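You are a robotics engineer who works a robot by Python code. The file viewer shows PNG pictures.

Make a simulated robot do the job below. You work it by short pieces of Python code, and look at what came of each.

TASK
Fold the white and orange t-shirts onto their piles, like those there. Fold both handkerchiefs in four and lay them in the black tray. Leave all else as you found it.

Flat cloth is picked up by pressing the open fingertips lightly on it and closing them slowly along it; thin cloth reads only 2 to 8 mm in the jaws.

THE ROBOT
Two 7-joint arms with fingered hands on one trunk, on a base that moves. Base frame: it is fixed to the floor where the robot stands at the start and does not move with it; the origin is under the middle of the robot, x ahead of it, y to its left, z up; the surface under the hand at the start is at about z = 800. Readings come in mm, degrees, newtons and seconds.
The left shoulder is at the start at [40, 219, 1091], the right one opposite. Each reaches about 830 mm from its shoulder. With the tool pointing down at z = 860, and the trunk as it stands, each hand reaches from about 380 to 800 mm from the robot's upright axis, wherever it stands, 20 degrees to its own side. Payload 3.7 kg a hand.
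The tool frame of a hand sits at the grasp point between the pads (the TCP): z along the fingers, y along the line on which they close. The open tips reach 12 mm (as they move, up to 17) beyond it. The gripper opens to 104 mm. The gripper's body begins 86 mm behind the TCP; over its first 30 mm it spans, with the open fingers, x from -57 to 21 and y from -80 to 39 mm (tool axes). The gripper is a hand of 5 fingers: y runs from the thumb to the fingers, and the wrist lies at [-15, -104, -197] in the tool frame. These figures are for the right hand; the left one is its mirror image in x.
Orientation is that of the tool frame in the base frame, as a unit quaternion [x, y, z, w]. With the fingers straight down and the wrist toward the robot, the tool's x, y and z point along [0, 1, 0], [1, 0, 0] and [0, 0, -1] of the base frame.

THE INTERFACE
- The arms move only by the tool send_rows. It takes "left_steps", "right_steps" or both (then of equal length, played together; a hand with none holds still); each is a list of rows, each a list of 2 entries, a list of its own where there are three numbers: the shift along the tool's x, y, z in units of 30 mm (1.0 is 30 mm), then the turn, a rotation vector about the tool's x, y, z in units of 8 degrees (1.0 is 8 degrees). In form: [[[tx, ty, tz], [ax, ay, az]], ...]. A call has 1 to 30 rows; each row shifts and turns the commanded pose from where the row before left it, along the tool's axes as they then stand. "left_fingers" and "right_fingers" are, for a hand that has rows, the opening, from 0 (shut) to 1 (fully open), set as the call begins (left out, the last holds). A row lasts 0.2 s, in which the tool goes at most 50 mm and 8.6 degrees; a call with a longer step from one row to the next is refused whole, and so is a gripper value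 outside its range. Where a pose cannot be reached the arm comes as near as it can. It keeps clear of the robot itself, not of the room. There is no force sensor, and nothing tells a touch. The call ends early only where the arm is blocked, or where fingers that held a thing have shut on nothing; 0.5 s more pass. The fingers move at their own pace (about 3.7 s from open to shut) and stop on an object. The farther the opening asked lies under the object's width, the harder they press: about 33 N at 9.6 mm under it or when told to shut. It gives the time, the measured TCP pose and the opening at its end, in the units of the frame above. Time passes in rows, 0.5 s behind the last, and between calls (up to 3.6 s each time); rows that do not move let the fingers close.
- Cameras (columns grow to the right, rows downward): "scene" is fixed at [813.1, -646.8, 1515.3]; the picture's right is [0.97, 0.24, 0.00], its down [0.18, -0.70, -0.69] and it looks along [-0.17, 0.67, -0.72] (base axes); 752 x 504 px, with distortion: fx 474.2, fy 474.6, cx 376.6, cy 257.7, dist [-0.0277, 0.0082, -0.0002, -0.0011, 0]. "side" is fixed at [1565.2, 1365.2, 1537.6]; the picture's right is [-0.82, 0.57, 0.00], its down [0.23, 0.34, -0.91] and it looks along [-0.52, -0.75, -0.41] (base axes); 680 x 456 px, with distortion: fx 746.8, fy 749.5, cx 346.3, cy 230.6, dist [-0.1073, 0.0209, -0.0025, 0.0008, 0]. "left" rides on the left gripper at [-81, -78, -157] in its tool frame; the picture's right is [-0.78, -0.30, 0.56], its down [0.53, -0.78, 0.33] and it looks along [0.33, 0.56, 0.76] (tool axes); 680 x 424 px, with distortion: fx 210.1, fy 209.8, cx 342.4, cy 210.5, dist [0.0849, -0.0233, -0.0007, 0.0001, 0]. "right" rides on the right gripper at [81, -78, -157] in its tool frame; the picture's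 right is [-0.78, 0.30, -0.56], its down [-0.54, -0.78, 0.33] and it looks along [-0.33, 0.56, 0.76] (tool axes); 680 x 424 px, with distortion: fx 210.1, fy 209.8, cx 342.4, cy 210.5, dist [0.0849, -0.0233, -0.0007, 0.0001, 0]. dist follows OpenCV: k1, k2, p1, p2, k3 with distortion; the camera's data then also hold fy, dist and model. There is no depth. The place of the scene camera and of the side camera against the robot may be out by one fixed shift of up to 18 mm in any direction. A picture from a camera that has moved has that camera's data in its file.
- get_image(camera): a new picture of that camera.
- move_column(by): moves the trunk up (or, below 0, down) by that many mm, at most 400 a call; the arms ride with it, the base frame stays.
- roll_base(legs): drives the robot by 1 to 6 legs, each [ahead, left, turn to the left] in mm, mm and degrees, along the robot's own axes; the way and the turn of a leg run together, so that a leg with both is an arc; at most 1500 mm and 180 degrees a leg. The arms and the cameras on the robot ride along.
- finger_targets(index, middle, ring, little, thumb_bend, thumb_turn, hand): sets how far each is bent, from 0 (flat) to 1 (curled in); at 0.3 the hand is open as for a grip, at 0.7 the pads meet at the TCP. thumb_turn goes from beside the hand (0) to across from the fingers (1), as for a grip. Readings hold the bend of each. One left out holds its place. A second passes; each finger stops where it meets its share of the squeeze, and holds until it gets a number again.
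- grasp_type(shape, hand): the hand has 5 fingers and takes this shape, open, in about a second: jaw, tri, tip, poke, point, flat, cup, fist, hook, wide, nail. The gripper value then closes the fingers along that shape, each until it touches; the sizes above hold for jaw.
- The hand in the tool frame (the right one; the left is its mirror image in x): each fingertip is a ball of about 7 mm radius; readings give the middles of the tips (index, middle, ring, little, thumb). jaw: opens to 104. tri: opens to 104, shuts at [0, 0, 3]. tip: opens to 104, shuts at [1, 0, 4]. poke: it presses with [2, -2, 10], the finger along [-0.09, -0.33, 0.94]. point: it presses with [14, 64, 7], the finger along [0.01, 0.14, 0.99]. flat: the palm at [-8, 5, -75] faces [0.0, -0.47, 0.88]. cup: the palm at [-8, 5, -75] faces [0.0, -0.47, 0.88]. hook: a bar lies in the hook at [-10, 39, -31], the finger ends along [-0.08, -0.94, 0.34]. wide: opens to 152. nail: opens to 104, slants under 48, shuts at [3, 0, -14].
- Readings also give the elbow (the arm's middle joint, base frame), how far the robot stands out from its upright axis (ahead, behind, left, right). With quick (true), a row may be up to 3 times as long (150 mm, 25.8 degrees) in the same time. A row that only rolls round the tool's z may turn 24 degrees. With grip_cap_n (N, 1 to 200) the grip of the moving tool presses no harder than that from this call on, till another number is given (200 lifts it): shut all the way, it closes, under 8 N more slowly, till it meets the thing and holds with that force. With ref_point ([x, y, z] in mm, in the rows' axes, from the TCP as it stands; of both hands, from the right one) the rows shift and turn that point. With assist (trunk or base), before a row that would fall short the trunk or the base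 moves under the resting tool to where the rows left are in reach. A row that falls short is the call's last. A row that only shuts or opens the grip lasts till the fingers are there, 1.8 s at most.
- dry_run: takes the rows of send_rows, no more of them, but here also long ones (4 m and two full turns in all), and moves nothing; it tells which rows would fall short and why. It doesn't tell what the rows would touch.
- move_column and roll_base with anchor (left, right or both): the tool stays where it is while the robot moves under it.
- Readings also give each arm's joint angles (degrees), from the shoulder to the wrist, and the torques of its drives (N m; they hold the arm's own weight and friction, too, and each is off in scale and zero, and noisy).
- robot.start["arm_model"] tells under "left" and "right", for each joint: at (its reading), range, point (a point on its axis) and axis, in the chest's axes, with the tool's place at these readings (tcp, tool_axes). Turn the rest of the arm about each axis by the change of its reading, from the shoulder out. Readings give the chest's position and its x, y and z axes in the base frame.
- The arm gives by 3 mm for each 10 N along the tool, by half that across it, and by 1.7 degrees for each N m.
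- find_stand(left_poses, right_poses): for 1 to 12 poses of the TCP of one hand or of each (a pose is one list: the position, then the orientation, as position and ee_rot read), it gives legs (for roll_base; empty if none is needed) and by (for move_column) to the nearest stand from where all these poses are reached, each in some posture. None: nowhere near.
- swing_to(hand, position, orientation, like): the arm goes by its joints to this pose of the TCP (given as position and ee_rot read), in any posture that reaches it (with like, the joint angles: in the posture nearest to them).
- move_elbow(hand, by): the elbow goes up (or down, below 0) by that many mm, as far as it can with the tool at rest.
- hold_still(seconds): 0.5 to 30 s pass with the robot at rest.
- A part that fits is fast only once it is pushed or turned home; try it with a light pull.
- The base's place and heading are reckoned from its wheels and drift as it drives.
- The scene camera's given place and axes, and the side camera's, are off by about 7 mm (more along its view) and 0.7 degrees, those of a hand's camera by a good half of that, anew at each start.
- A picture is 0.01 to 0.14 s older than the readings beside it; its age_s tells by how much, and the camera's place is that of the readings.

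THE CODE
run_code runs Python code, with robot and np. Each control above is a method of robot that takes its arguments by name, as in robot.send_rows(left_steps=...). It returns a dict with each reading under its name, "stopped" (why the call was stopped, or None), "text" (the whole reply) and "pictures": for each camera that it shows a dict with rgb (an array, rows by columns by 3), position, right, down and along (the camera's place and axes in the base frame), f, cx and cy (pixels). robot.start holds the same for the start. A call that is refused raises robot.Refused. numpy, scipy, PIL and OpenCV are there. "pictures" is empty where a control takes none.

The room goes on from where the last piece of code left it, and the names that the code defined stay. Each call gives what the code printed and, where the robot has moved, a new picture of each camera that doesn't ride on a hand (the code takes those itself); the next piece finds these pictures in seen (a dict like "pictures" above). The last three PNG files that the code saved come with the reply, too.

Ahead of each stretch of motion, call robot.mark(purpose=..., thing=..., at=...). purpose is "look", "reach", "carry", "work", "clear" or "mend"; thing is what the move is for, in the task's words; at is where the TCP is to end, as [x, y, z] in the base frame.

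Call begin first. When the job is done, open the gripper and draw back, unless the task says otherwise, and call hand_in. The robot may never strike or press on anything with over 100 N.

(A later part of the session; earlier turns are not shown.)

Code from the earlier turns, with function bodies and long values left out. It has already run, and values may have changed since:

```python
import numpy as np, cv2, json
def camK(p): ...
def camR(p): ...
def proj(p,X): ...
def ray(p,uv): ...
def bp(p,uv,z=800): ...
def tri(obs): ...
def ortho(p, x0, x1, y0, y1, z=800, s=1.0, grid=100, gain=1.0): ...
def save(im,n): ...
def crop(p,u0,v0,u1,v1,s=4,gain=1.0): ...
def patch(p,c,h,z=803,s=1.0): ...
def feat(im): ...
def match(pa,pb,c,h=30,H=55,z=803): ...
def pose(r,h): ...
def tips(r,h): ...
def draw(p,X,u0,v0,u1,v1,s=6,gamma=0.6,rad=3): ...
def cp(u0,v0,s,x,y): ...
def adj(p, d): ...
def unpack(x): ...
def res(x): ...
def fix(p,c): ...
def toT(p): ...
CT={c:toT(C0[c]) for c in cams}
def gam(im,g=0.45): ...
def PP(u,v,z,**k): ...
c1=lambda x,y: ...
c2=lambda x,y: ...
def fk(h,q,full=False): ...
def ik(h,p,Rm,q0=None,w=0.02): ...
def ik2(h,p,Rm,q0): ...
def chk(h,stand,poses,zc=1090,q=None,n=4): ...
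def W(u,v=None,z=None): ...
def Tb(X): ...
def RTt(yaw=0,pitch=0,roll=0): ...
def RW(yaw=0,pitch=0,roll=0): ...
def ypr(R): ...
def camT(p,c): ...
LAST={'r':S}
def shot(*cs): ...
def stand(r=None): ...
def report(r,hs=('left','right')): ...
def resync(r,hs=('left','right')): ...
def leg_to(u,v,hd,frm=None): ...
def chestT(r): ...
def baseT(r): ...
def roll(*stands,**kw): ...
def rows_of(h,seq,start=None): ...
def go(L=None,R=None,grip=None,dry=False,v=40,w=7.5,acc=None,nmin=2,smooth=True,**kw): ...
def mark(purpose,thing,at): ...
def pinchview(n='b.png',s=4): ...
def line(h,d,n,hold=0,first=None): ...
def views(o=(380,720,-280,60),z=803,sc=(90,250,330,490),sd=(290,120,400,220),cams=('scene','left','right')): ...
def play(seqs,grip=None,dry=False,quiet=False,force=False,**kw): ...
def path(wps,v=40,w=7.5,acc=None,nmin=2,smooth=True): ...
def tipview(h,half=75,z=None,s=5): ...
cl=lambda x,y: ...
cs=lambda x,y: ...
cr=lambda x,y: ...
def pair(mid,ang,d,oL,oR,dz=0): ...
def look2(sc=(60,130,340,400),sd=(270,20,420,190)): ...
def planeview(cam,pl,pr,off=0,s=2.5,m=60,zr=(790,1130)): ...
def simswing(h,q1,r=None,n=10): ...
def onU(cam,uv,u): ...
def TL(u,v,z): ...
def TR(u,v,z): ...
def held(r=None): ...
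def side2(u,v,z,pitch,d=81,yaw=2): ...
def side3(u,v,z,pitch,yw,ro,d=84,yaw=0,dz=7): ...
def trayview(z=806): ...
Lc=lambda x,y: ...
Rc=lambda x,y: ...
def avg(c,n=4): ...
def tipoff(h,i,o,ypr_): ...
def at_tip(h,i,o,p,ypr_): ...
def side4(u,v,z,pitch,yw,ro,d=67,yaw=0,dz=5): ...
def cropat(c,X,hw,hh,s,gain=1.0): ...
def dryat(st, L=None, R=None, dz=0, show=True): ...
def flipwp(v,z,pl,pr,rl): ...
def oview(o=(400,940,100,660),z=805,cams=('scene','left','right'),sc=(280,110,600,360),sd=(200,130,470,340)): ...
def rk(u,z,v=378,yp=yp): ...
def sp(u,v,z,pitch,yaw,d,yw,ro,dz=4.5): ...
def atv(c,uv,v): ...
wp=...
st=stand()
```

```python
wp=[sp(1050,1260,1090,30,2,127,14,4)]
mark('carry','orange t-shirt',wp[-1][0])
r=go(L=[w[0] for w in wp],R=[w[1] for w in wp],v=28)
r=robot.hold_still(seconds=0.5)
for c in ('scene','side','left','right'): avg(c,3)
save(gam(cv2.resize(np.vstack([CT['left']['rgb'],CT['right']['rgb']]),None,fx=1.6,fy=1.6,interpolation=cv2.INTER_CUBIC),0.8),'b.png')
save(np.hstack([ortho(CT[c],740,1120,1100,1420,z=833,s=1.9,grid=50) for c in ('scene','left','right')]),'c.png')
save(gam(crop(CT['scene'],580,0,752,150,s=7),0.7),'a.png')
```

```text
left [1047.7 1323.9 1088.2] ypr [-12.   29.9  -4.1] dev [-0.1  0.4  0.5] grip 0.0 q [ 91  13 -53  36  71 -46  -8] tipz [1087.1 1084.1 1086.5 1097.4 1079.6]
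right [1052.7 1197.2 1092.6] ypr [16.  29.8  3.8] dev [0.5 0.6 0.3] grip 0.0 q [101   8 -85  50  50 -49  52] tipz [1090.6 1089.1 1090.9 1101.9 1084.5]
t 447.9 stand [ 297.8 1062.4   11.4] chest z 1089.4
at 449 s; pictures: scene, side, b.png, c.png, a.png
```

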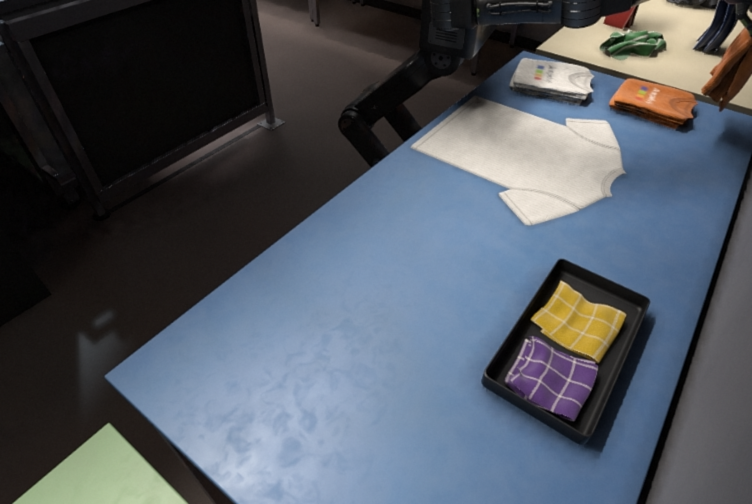

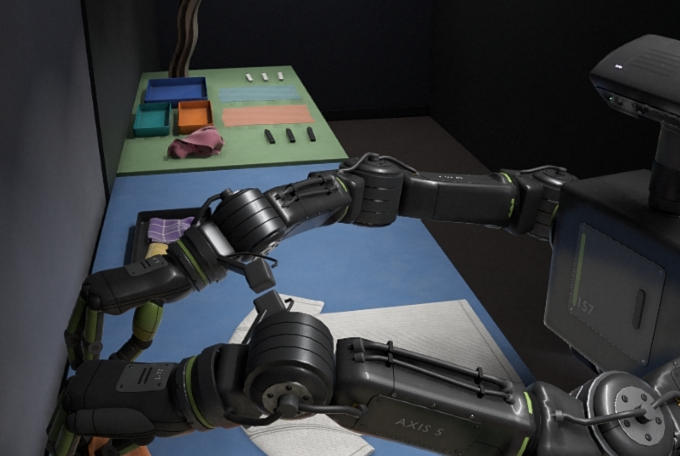

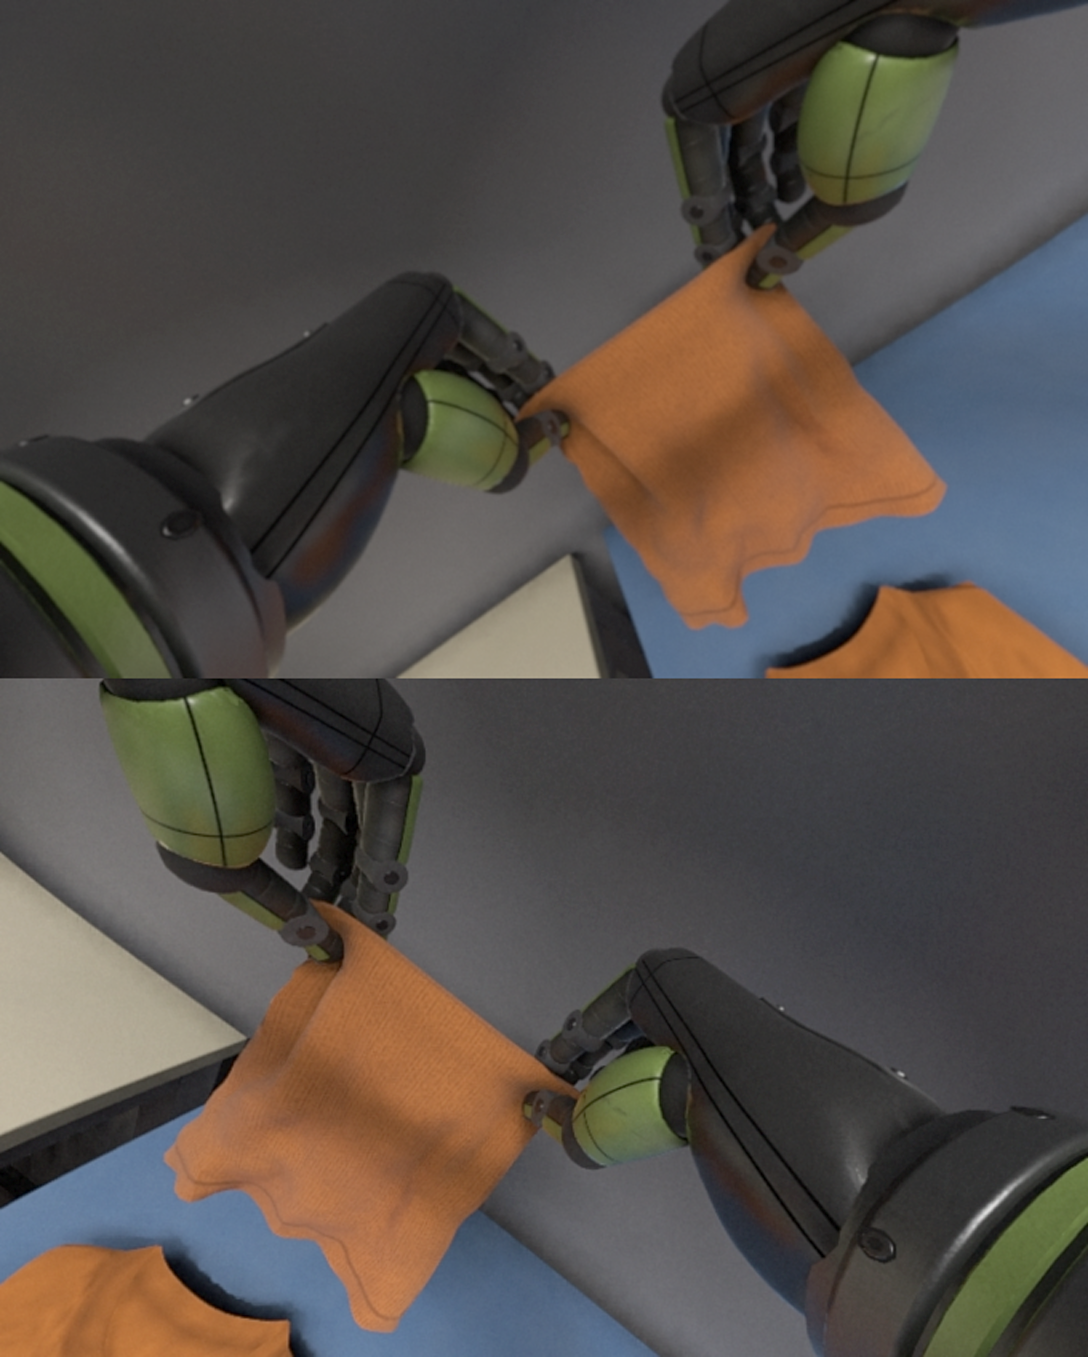

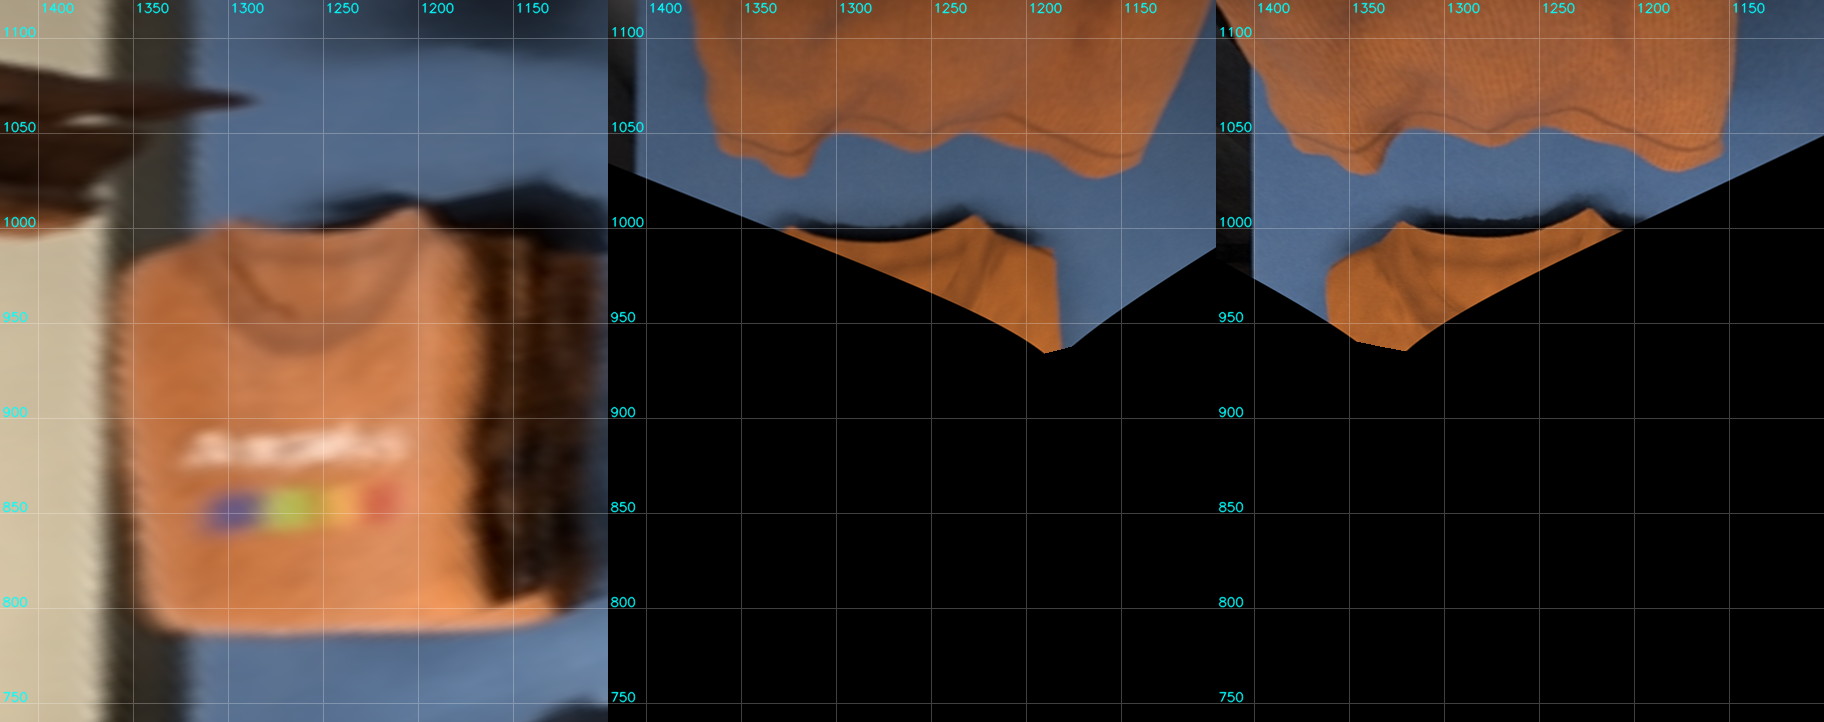

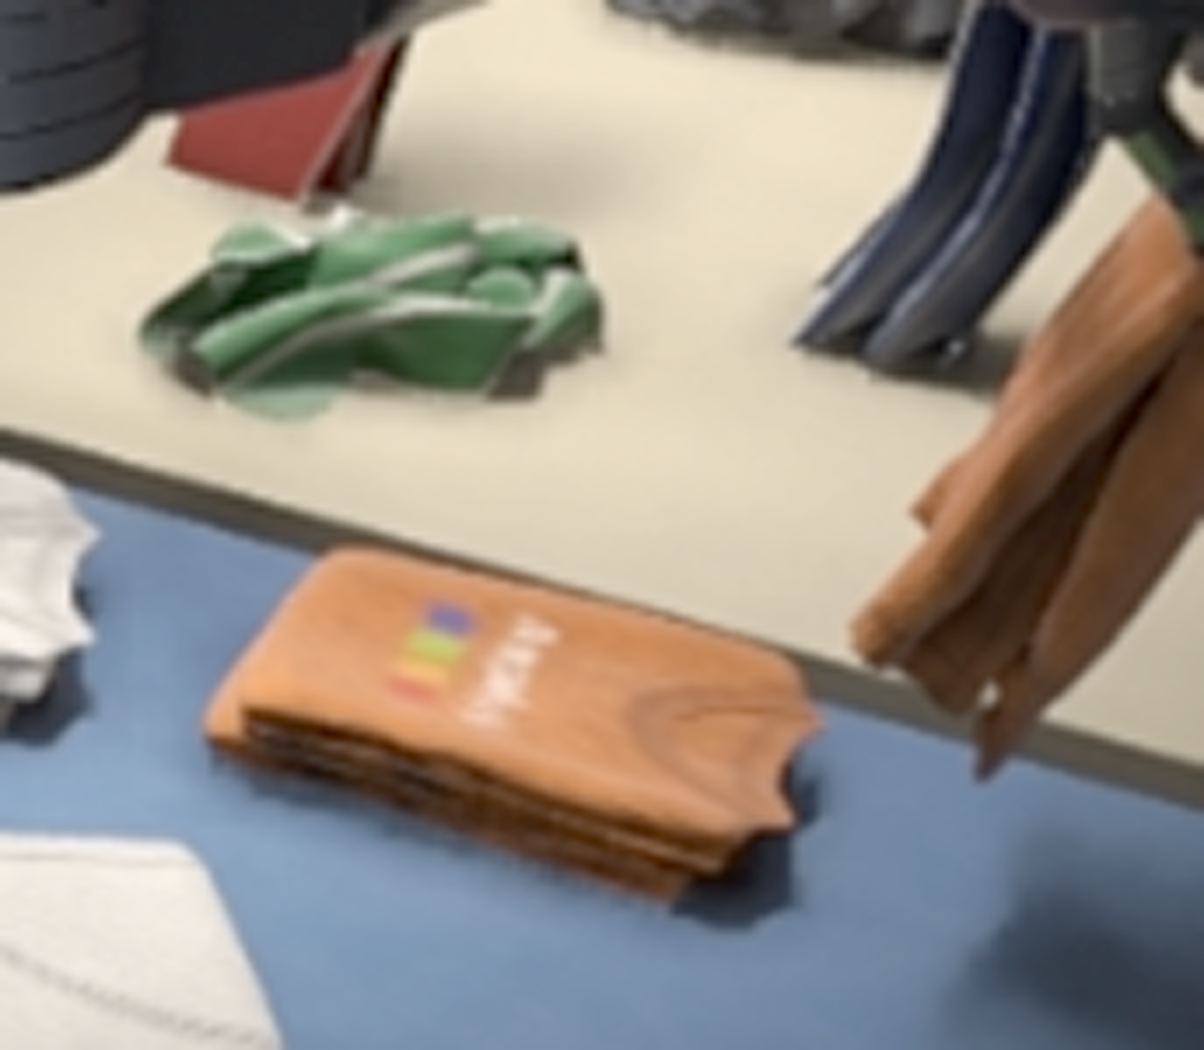

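```python
def hc(c,x,y): return (CT[c],cp(0,0,1.6,x,y-(678 if c=='right' else 0)))
for k,o in {'hem R':[hc('left',925,508),hc('right',378,1328)],'hem L':[hc('left',735,622),hc('right',188,1197)],'hem L2':[hc('left',693,625),hc('right',167,1160)],'mid':[hc('left',800,557),hc('right',283,1237)],
            'pile tip R':[hc('left',882,586),hc('right',288,1322)],'pile tip L':[hc('left',767,670),hc('right',160,1247)]}.items():
    X,e=tri(o); print(k,X.round(0),np.round(e,1))
for k,o in {'hem R':[hc('left',925,508),(CT['scene'],cp(580,0,7,865,655))],'hem L':[hc('left',735,622),(CT['scene'],cp(580,0,7,920,515))],'pile tip R':[hc('left',882,586),(CT['scene'],cp(580,0,7,795,825))],'pile tip L':[hc('right',160,1247),(CT['scene'],cp(580,0,7,824,722))]}.items():
    X,e=tri(o); print('with scene',k,X.round(0),np.round(e,1))
print([atv('scene',cp(580,0,7,985,778),v) for v in (1190,1205,1220)],[atv('scene',cp(580,0,7,958,715),v) for v in (1200,1230)])
```

```text
hem R [1028. 1168.  845.] [2.4 2.4]
hem L [1006. 1319.  896.] [0.7 0.7]
hem L2 [1010. 1342.  909.] [0.1 0.1]
mid [1017. 1261.  897.] [1. 1.]
pile tip R [1016. 1223.  810.] [1.3 1.3]
pile tip L [1008. 1327.  813.] [0.9 0.9]
with scene hem R [1004. 1190.  908.] [2.8 2.8]
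with scene hem L [ 999. 1317.  916.] [1.1 1.1]
with scene pile tip R [1012. 1225.  822.] [1. 1.]
with scene pile tip L [1005. 1324.  824.] [1. 1.]
[array([1064., 1190.,  877.]), array([1065., 1205.,  871.]), array([1066., 1220.,  864.])] [array([1046., 1200.,  893.]), array([1046., 1230.,  880.])]
at 449 s; pictures: none, as the robot has not moved
```

```python
wp=[sp(1048,1269,1040,30,4,127,14,4),sp(1034,1269,1008,30,4,127,14,4),sp(990,1268,1007,30,4,127,14,4),sp(925,1266,1000,31,4,127,14,4)]
mark('carry','orange t-shirt',wp[-1][0])
r=go(L=[w[0] for w in wp],R=[w[1] for w in wp],v=16)
def pileview(o=(740,1100,1100,1420),z=850,sc=(580,10,752,160)):
    for c in ('scene','side','left','right'): avg(c,2)
    save(gam(cv2.resize(np.vstack([CT['left']['rgb'],CT['right']['rgb']]),None,fx=1.6,fy=1.6,interpolation=cv2.INTER_CUBIC),0.8),'b.png')
    save(np.hstack([ortho(CT[c],*o,z=z,s=1.85,grid=50) for c in ('scene','left','right')]),'c.png')
    save(gam(crop(CT['scene'],*sc,s=6.5),0.7),'a.png')
pileview(z=833)
```

```text
left [ 920.4 1329.4  998.2] ypr [-9.7 31.  -4.2] dev [-0.2  0.   0.5] grip 0.0 q [ 70  40 -56  92  49 -46  29] tipz [ 997.2  994.2  996.5 1007.3  989.4]
right [ 929.6 1202.2 1002.5] ypr [18.  31.1  4.2] dev [ 0.1 -0.4  0.2] grip 0.0 q [ 92  21 -87  92  27 -65  79] tipz [1000.7  999.1 1000.7 1011.5  994.1]
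t 452.6 stand [ 297.8 1062.4   11.4] chest z 1090.7
at 453 s; pictures: scene, side, b.png, c.png, a.png
```

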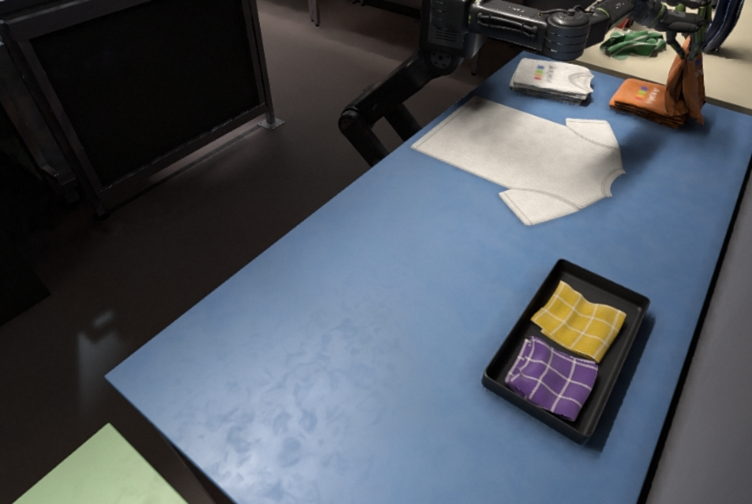

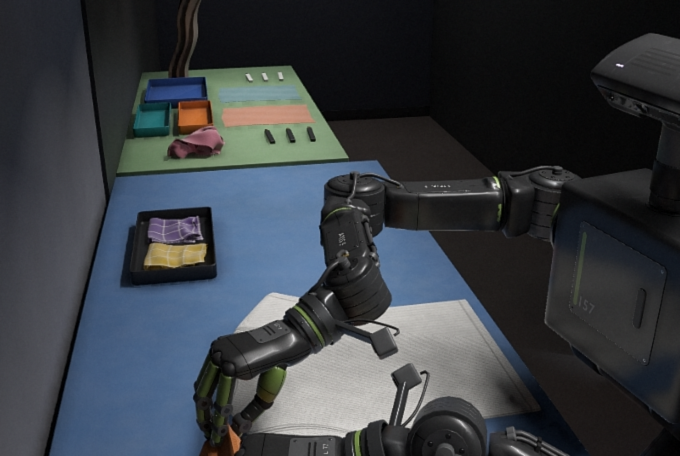

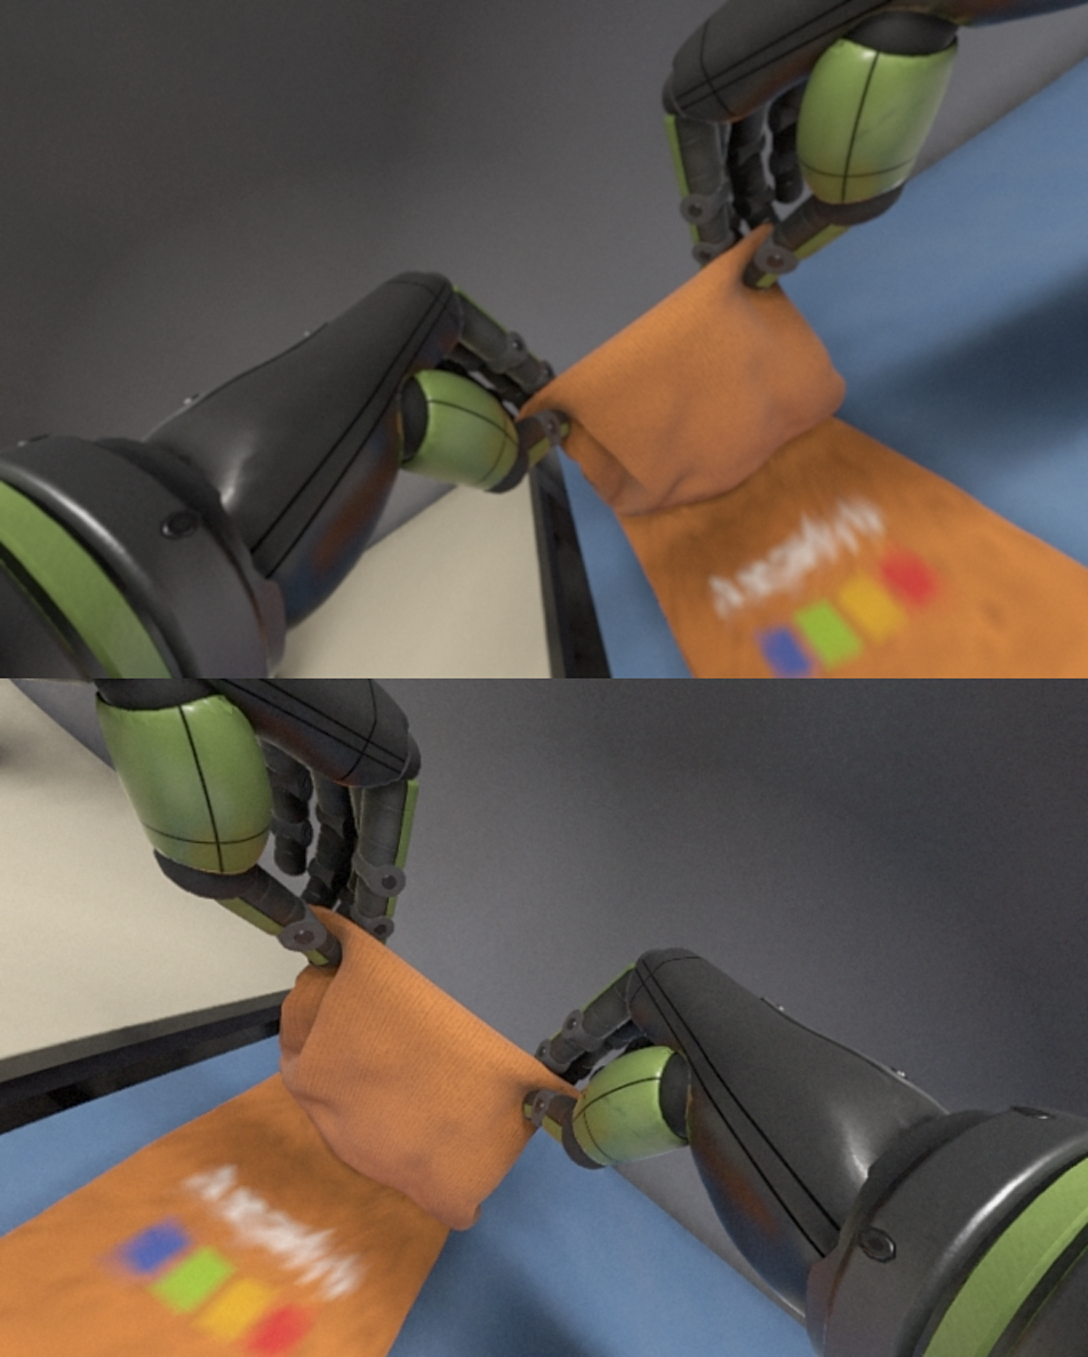

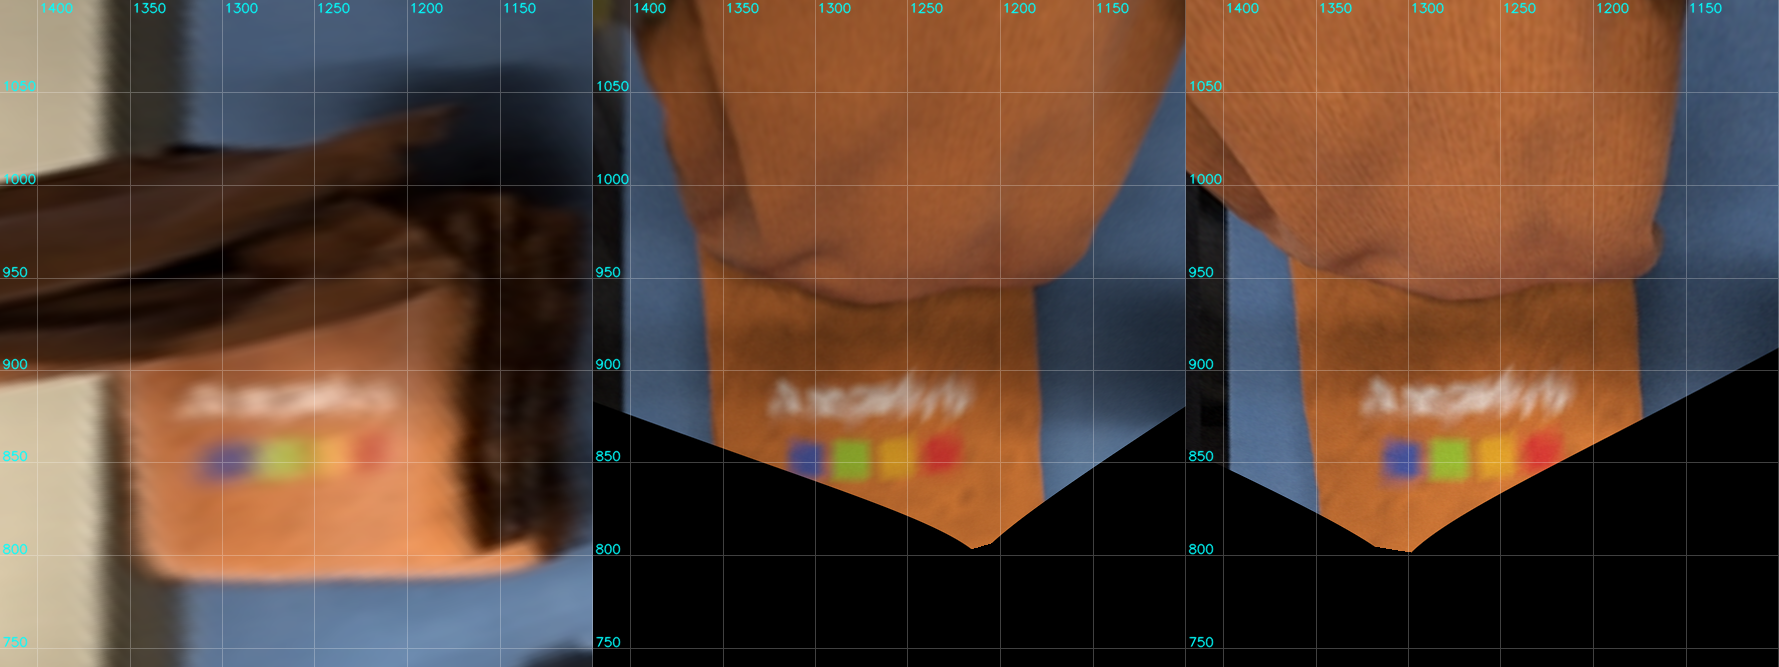

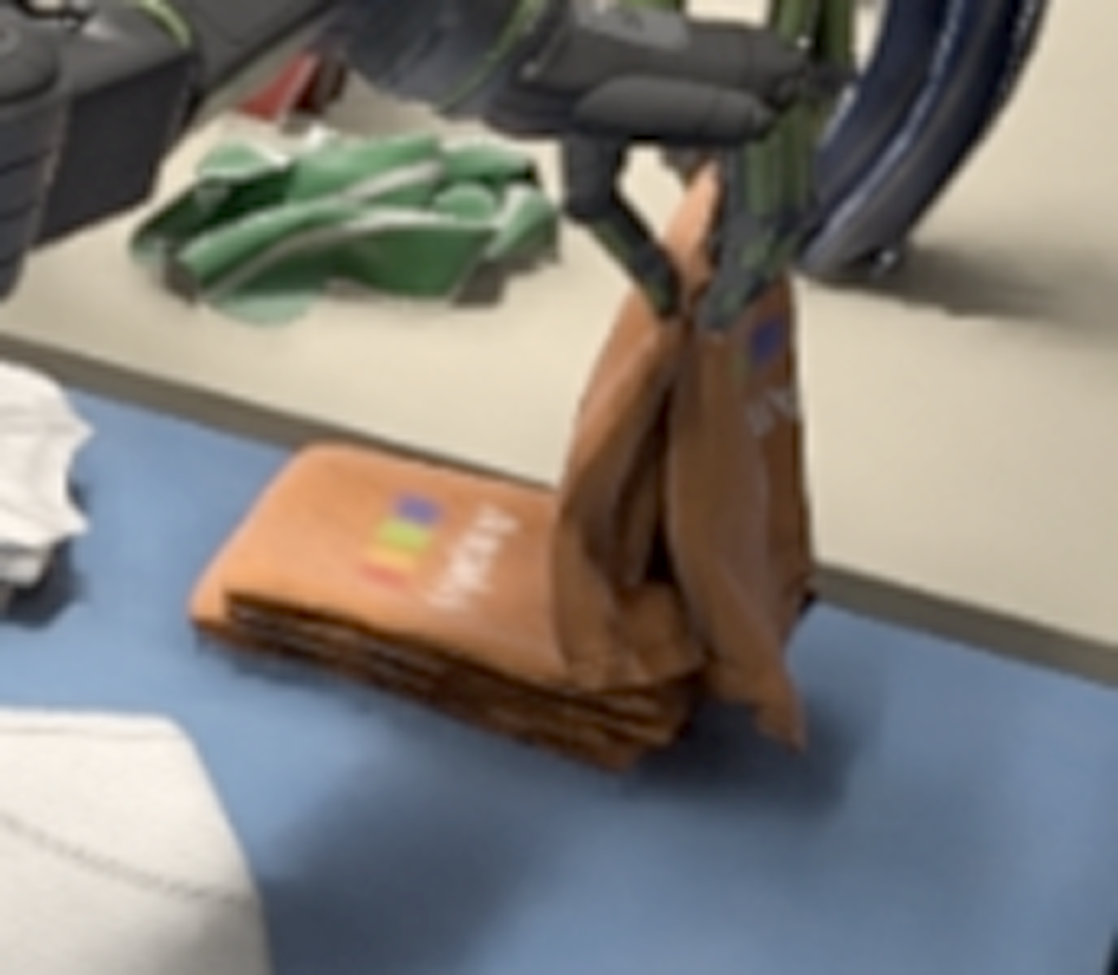

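```python
wp=[sp(872,1263,972,33,4,127,14,4),sp(828,1261,924,36,4,127,14,4),sp(803,1259,880,38,4,127,14,4),sp(797,1259,860,39,4,127,14,4)]
mark('carry','orange t-shirt',wp[-1][0])
r=go(L=[w[0] for w in wp],R=[w[1] for w in wp],v=16)
pileview(z=860,sc=(560,10,732,160))
```

```text
left [ 791.9 1321.9  860.3] ypr [-9.9 39.1 -4.1] dev [-0.7 -0.4  2.5] grip 0.0 q [ 30  54 -46 118   8 -32  55] tipz [859.4 856.8 858.7 868.8 850. ]
right [ 800.2 1196.1  864.7] ypr [18.3 39.   3.8] dev [-1.2  0.4  2.4] grip 0.0 q [  75   20 -102  114   -7  -85  102] tipz [864.3 862.3 863.2 873.3 855.1]
t 456.9 stand [ 297.8 1062.4   11.4] chest z 1088.8
at 458 s; pictures: scene, side, b.png, c.png, a.png
```

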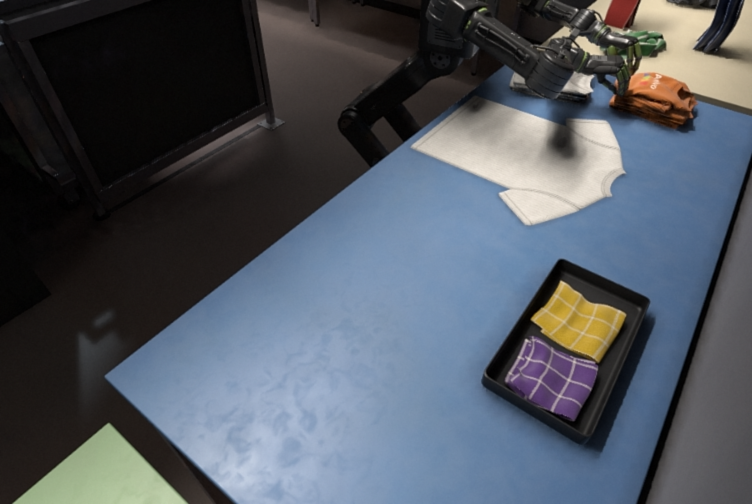

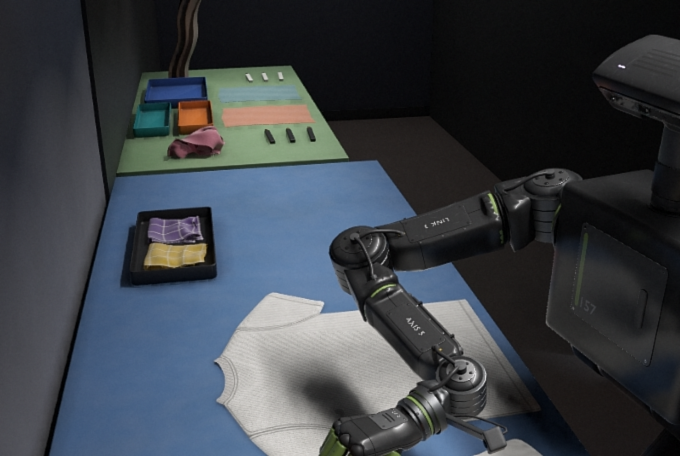

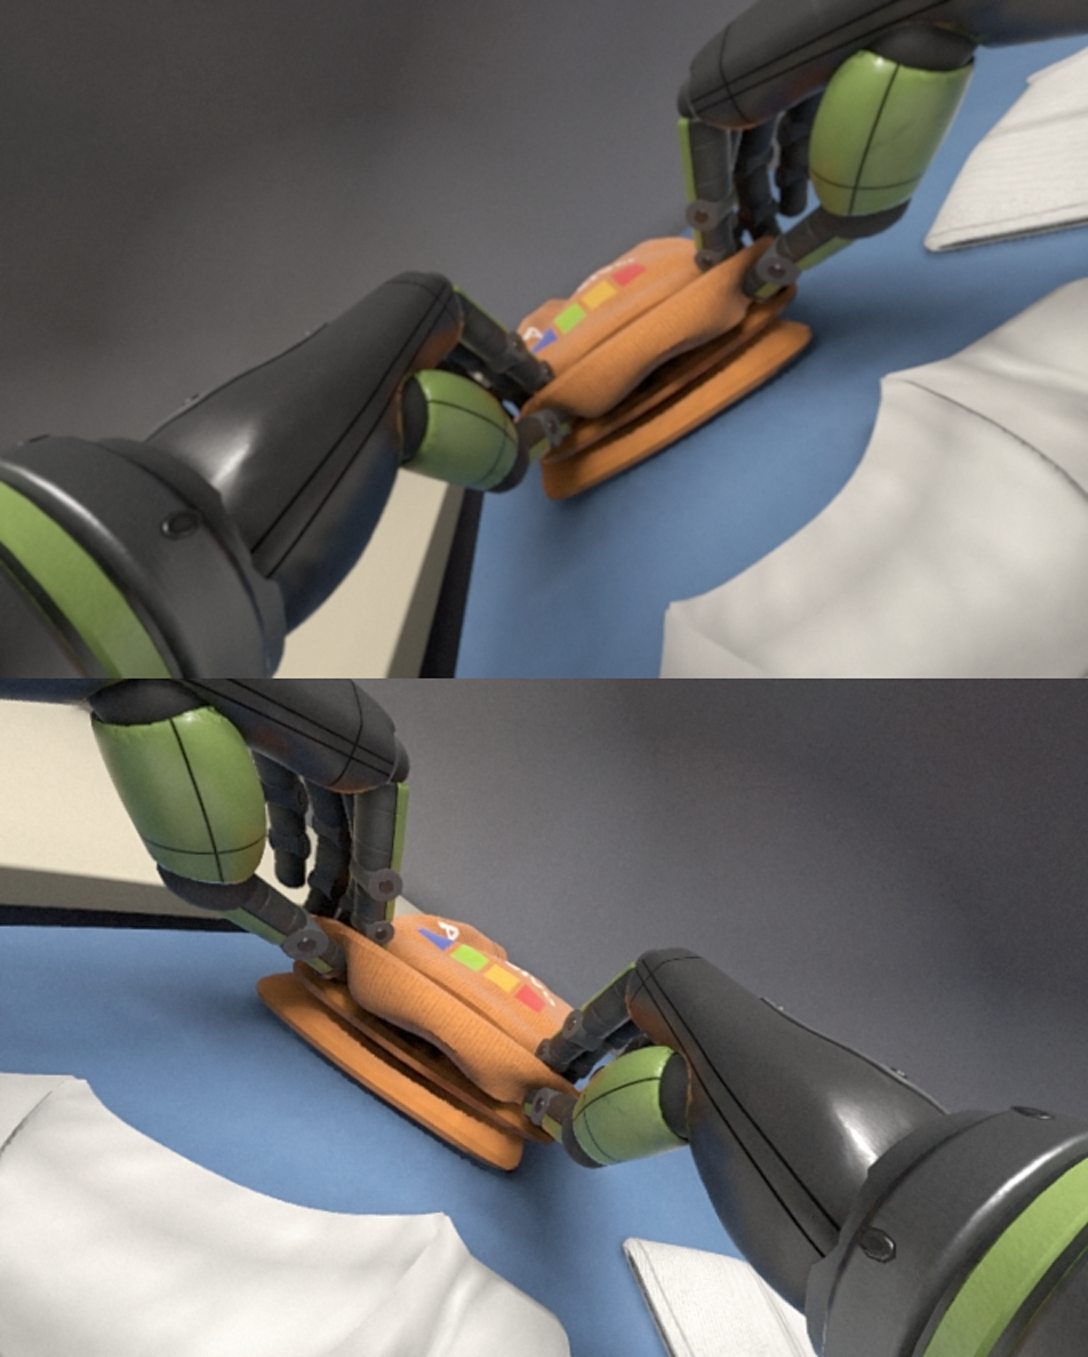

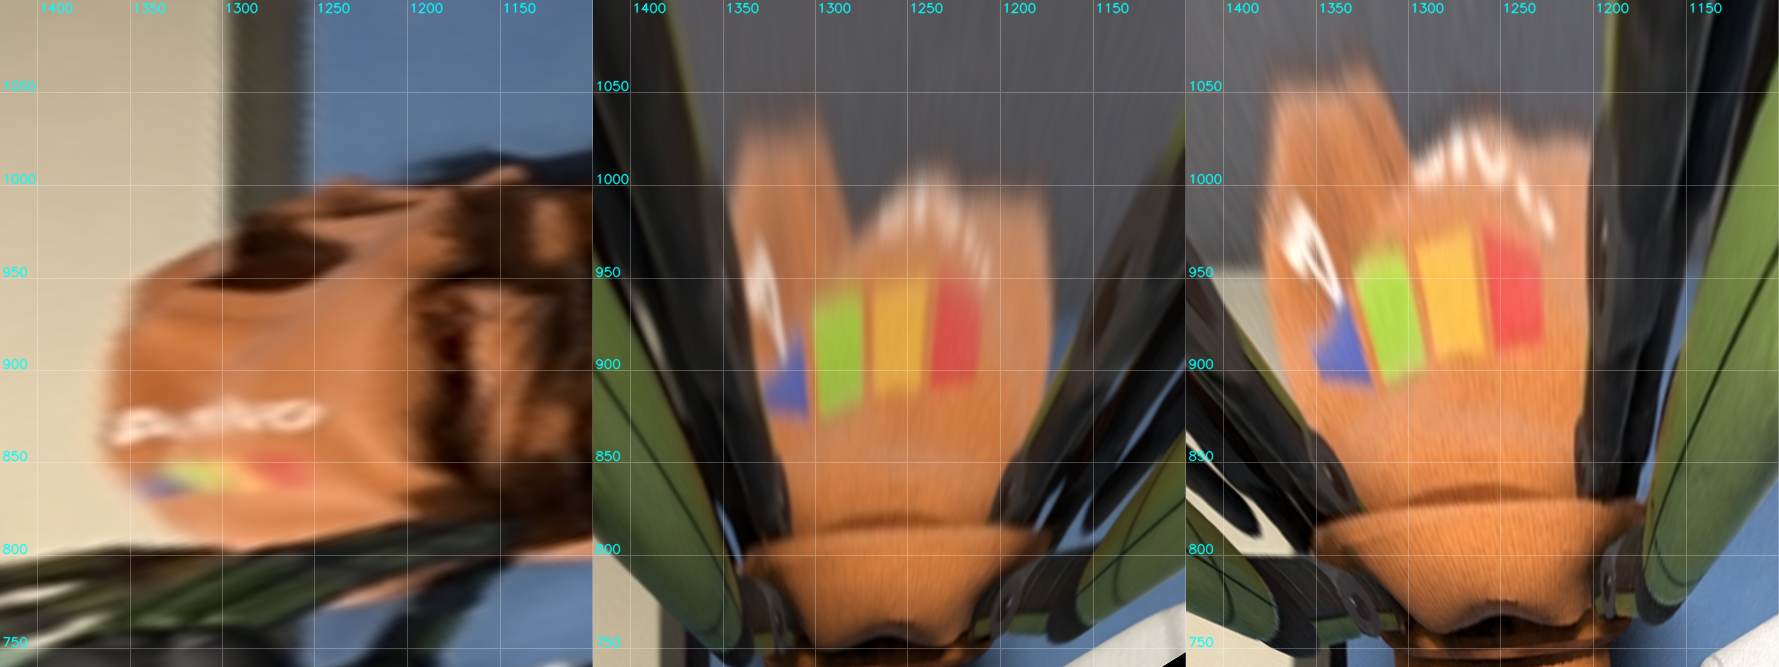

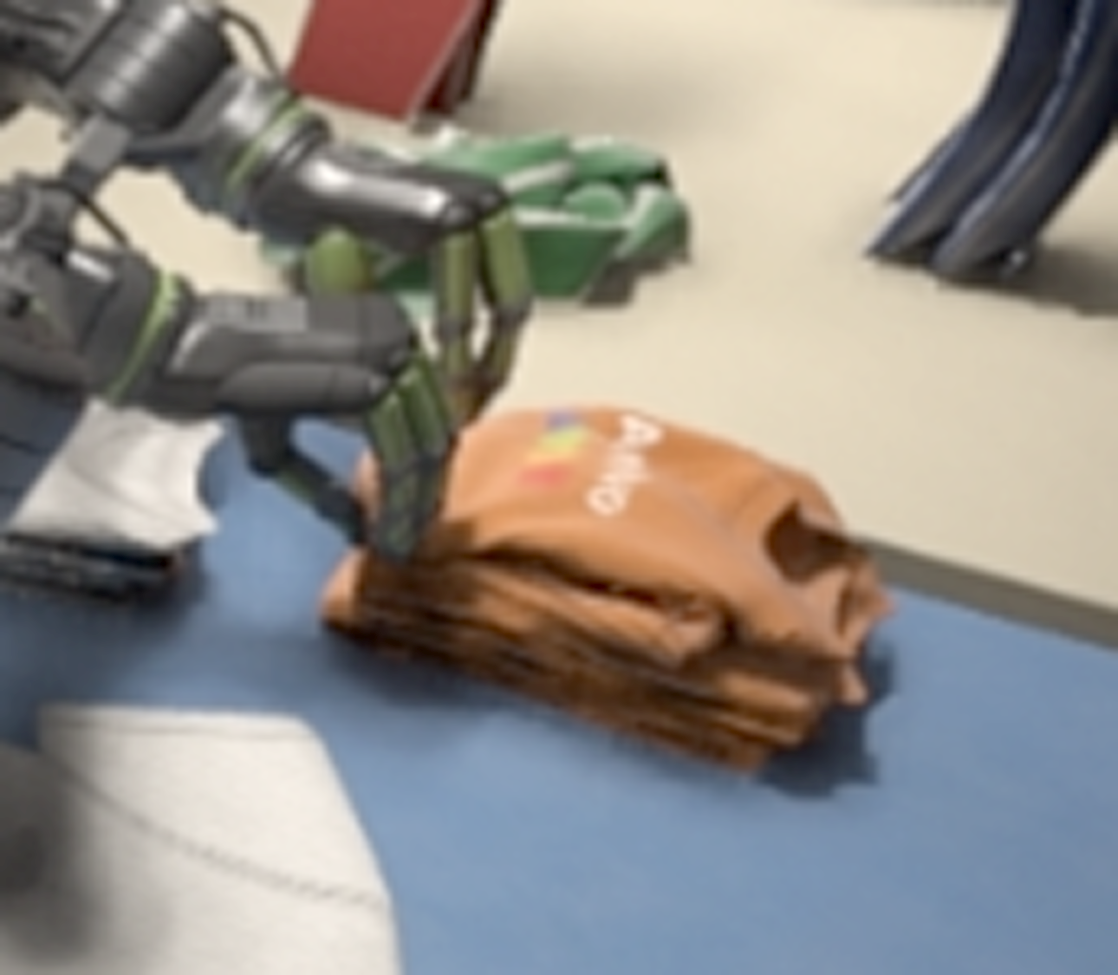

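```python
mark('clear','orange t-shirt',(765,1320,935))
r=play({h:line(h,(-8,0,2),6) for h in ('left','right')},grip=34,quiet=True)
wp=[sp(772,1258,872,38,4,127,14,4),sp(760,1257,900,33,4,130,14,4),sp(775,1258,945,24,4,150,14,4)]
try: r=go(L=[w[0] for w in wp],R=[w[1] for w in wp],v=22)
except RuntimeError as e: print(e)
pileview(z=865,sc=(560,10,732,160))
```

```text
left [ 769.  1332.   943.2] ypr [-10.1  24.1  -4.1] dev [-0.8 -0.8  0.5] grip 34.8 q [ 55  60 -50 124  46 -54  42] tipz [949.7 949.4 951.5 962.2 930.6]
right [ 779.6 1183.1  948.3] ypr [18. 24.  4.] dev [-0.6 -0.1  1.1] grip 34.8 q [ 85  22 -86 120  26 -90  90] tipz [955.1 953.7 955.8 967.2 935.8]
t 461.3 stand [ 297.8 1062.4   11.4] chest z 1090.7
at 461 s; pictures: scene, side, b.png, c.png, a.png
```

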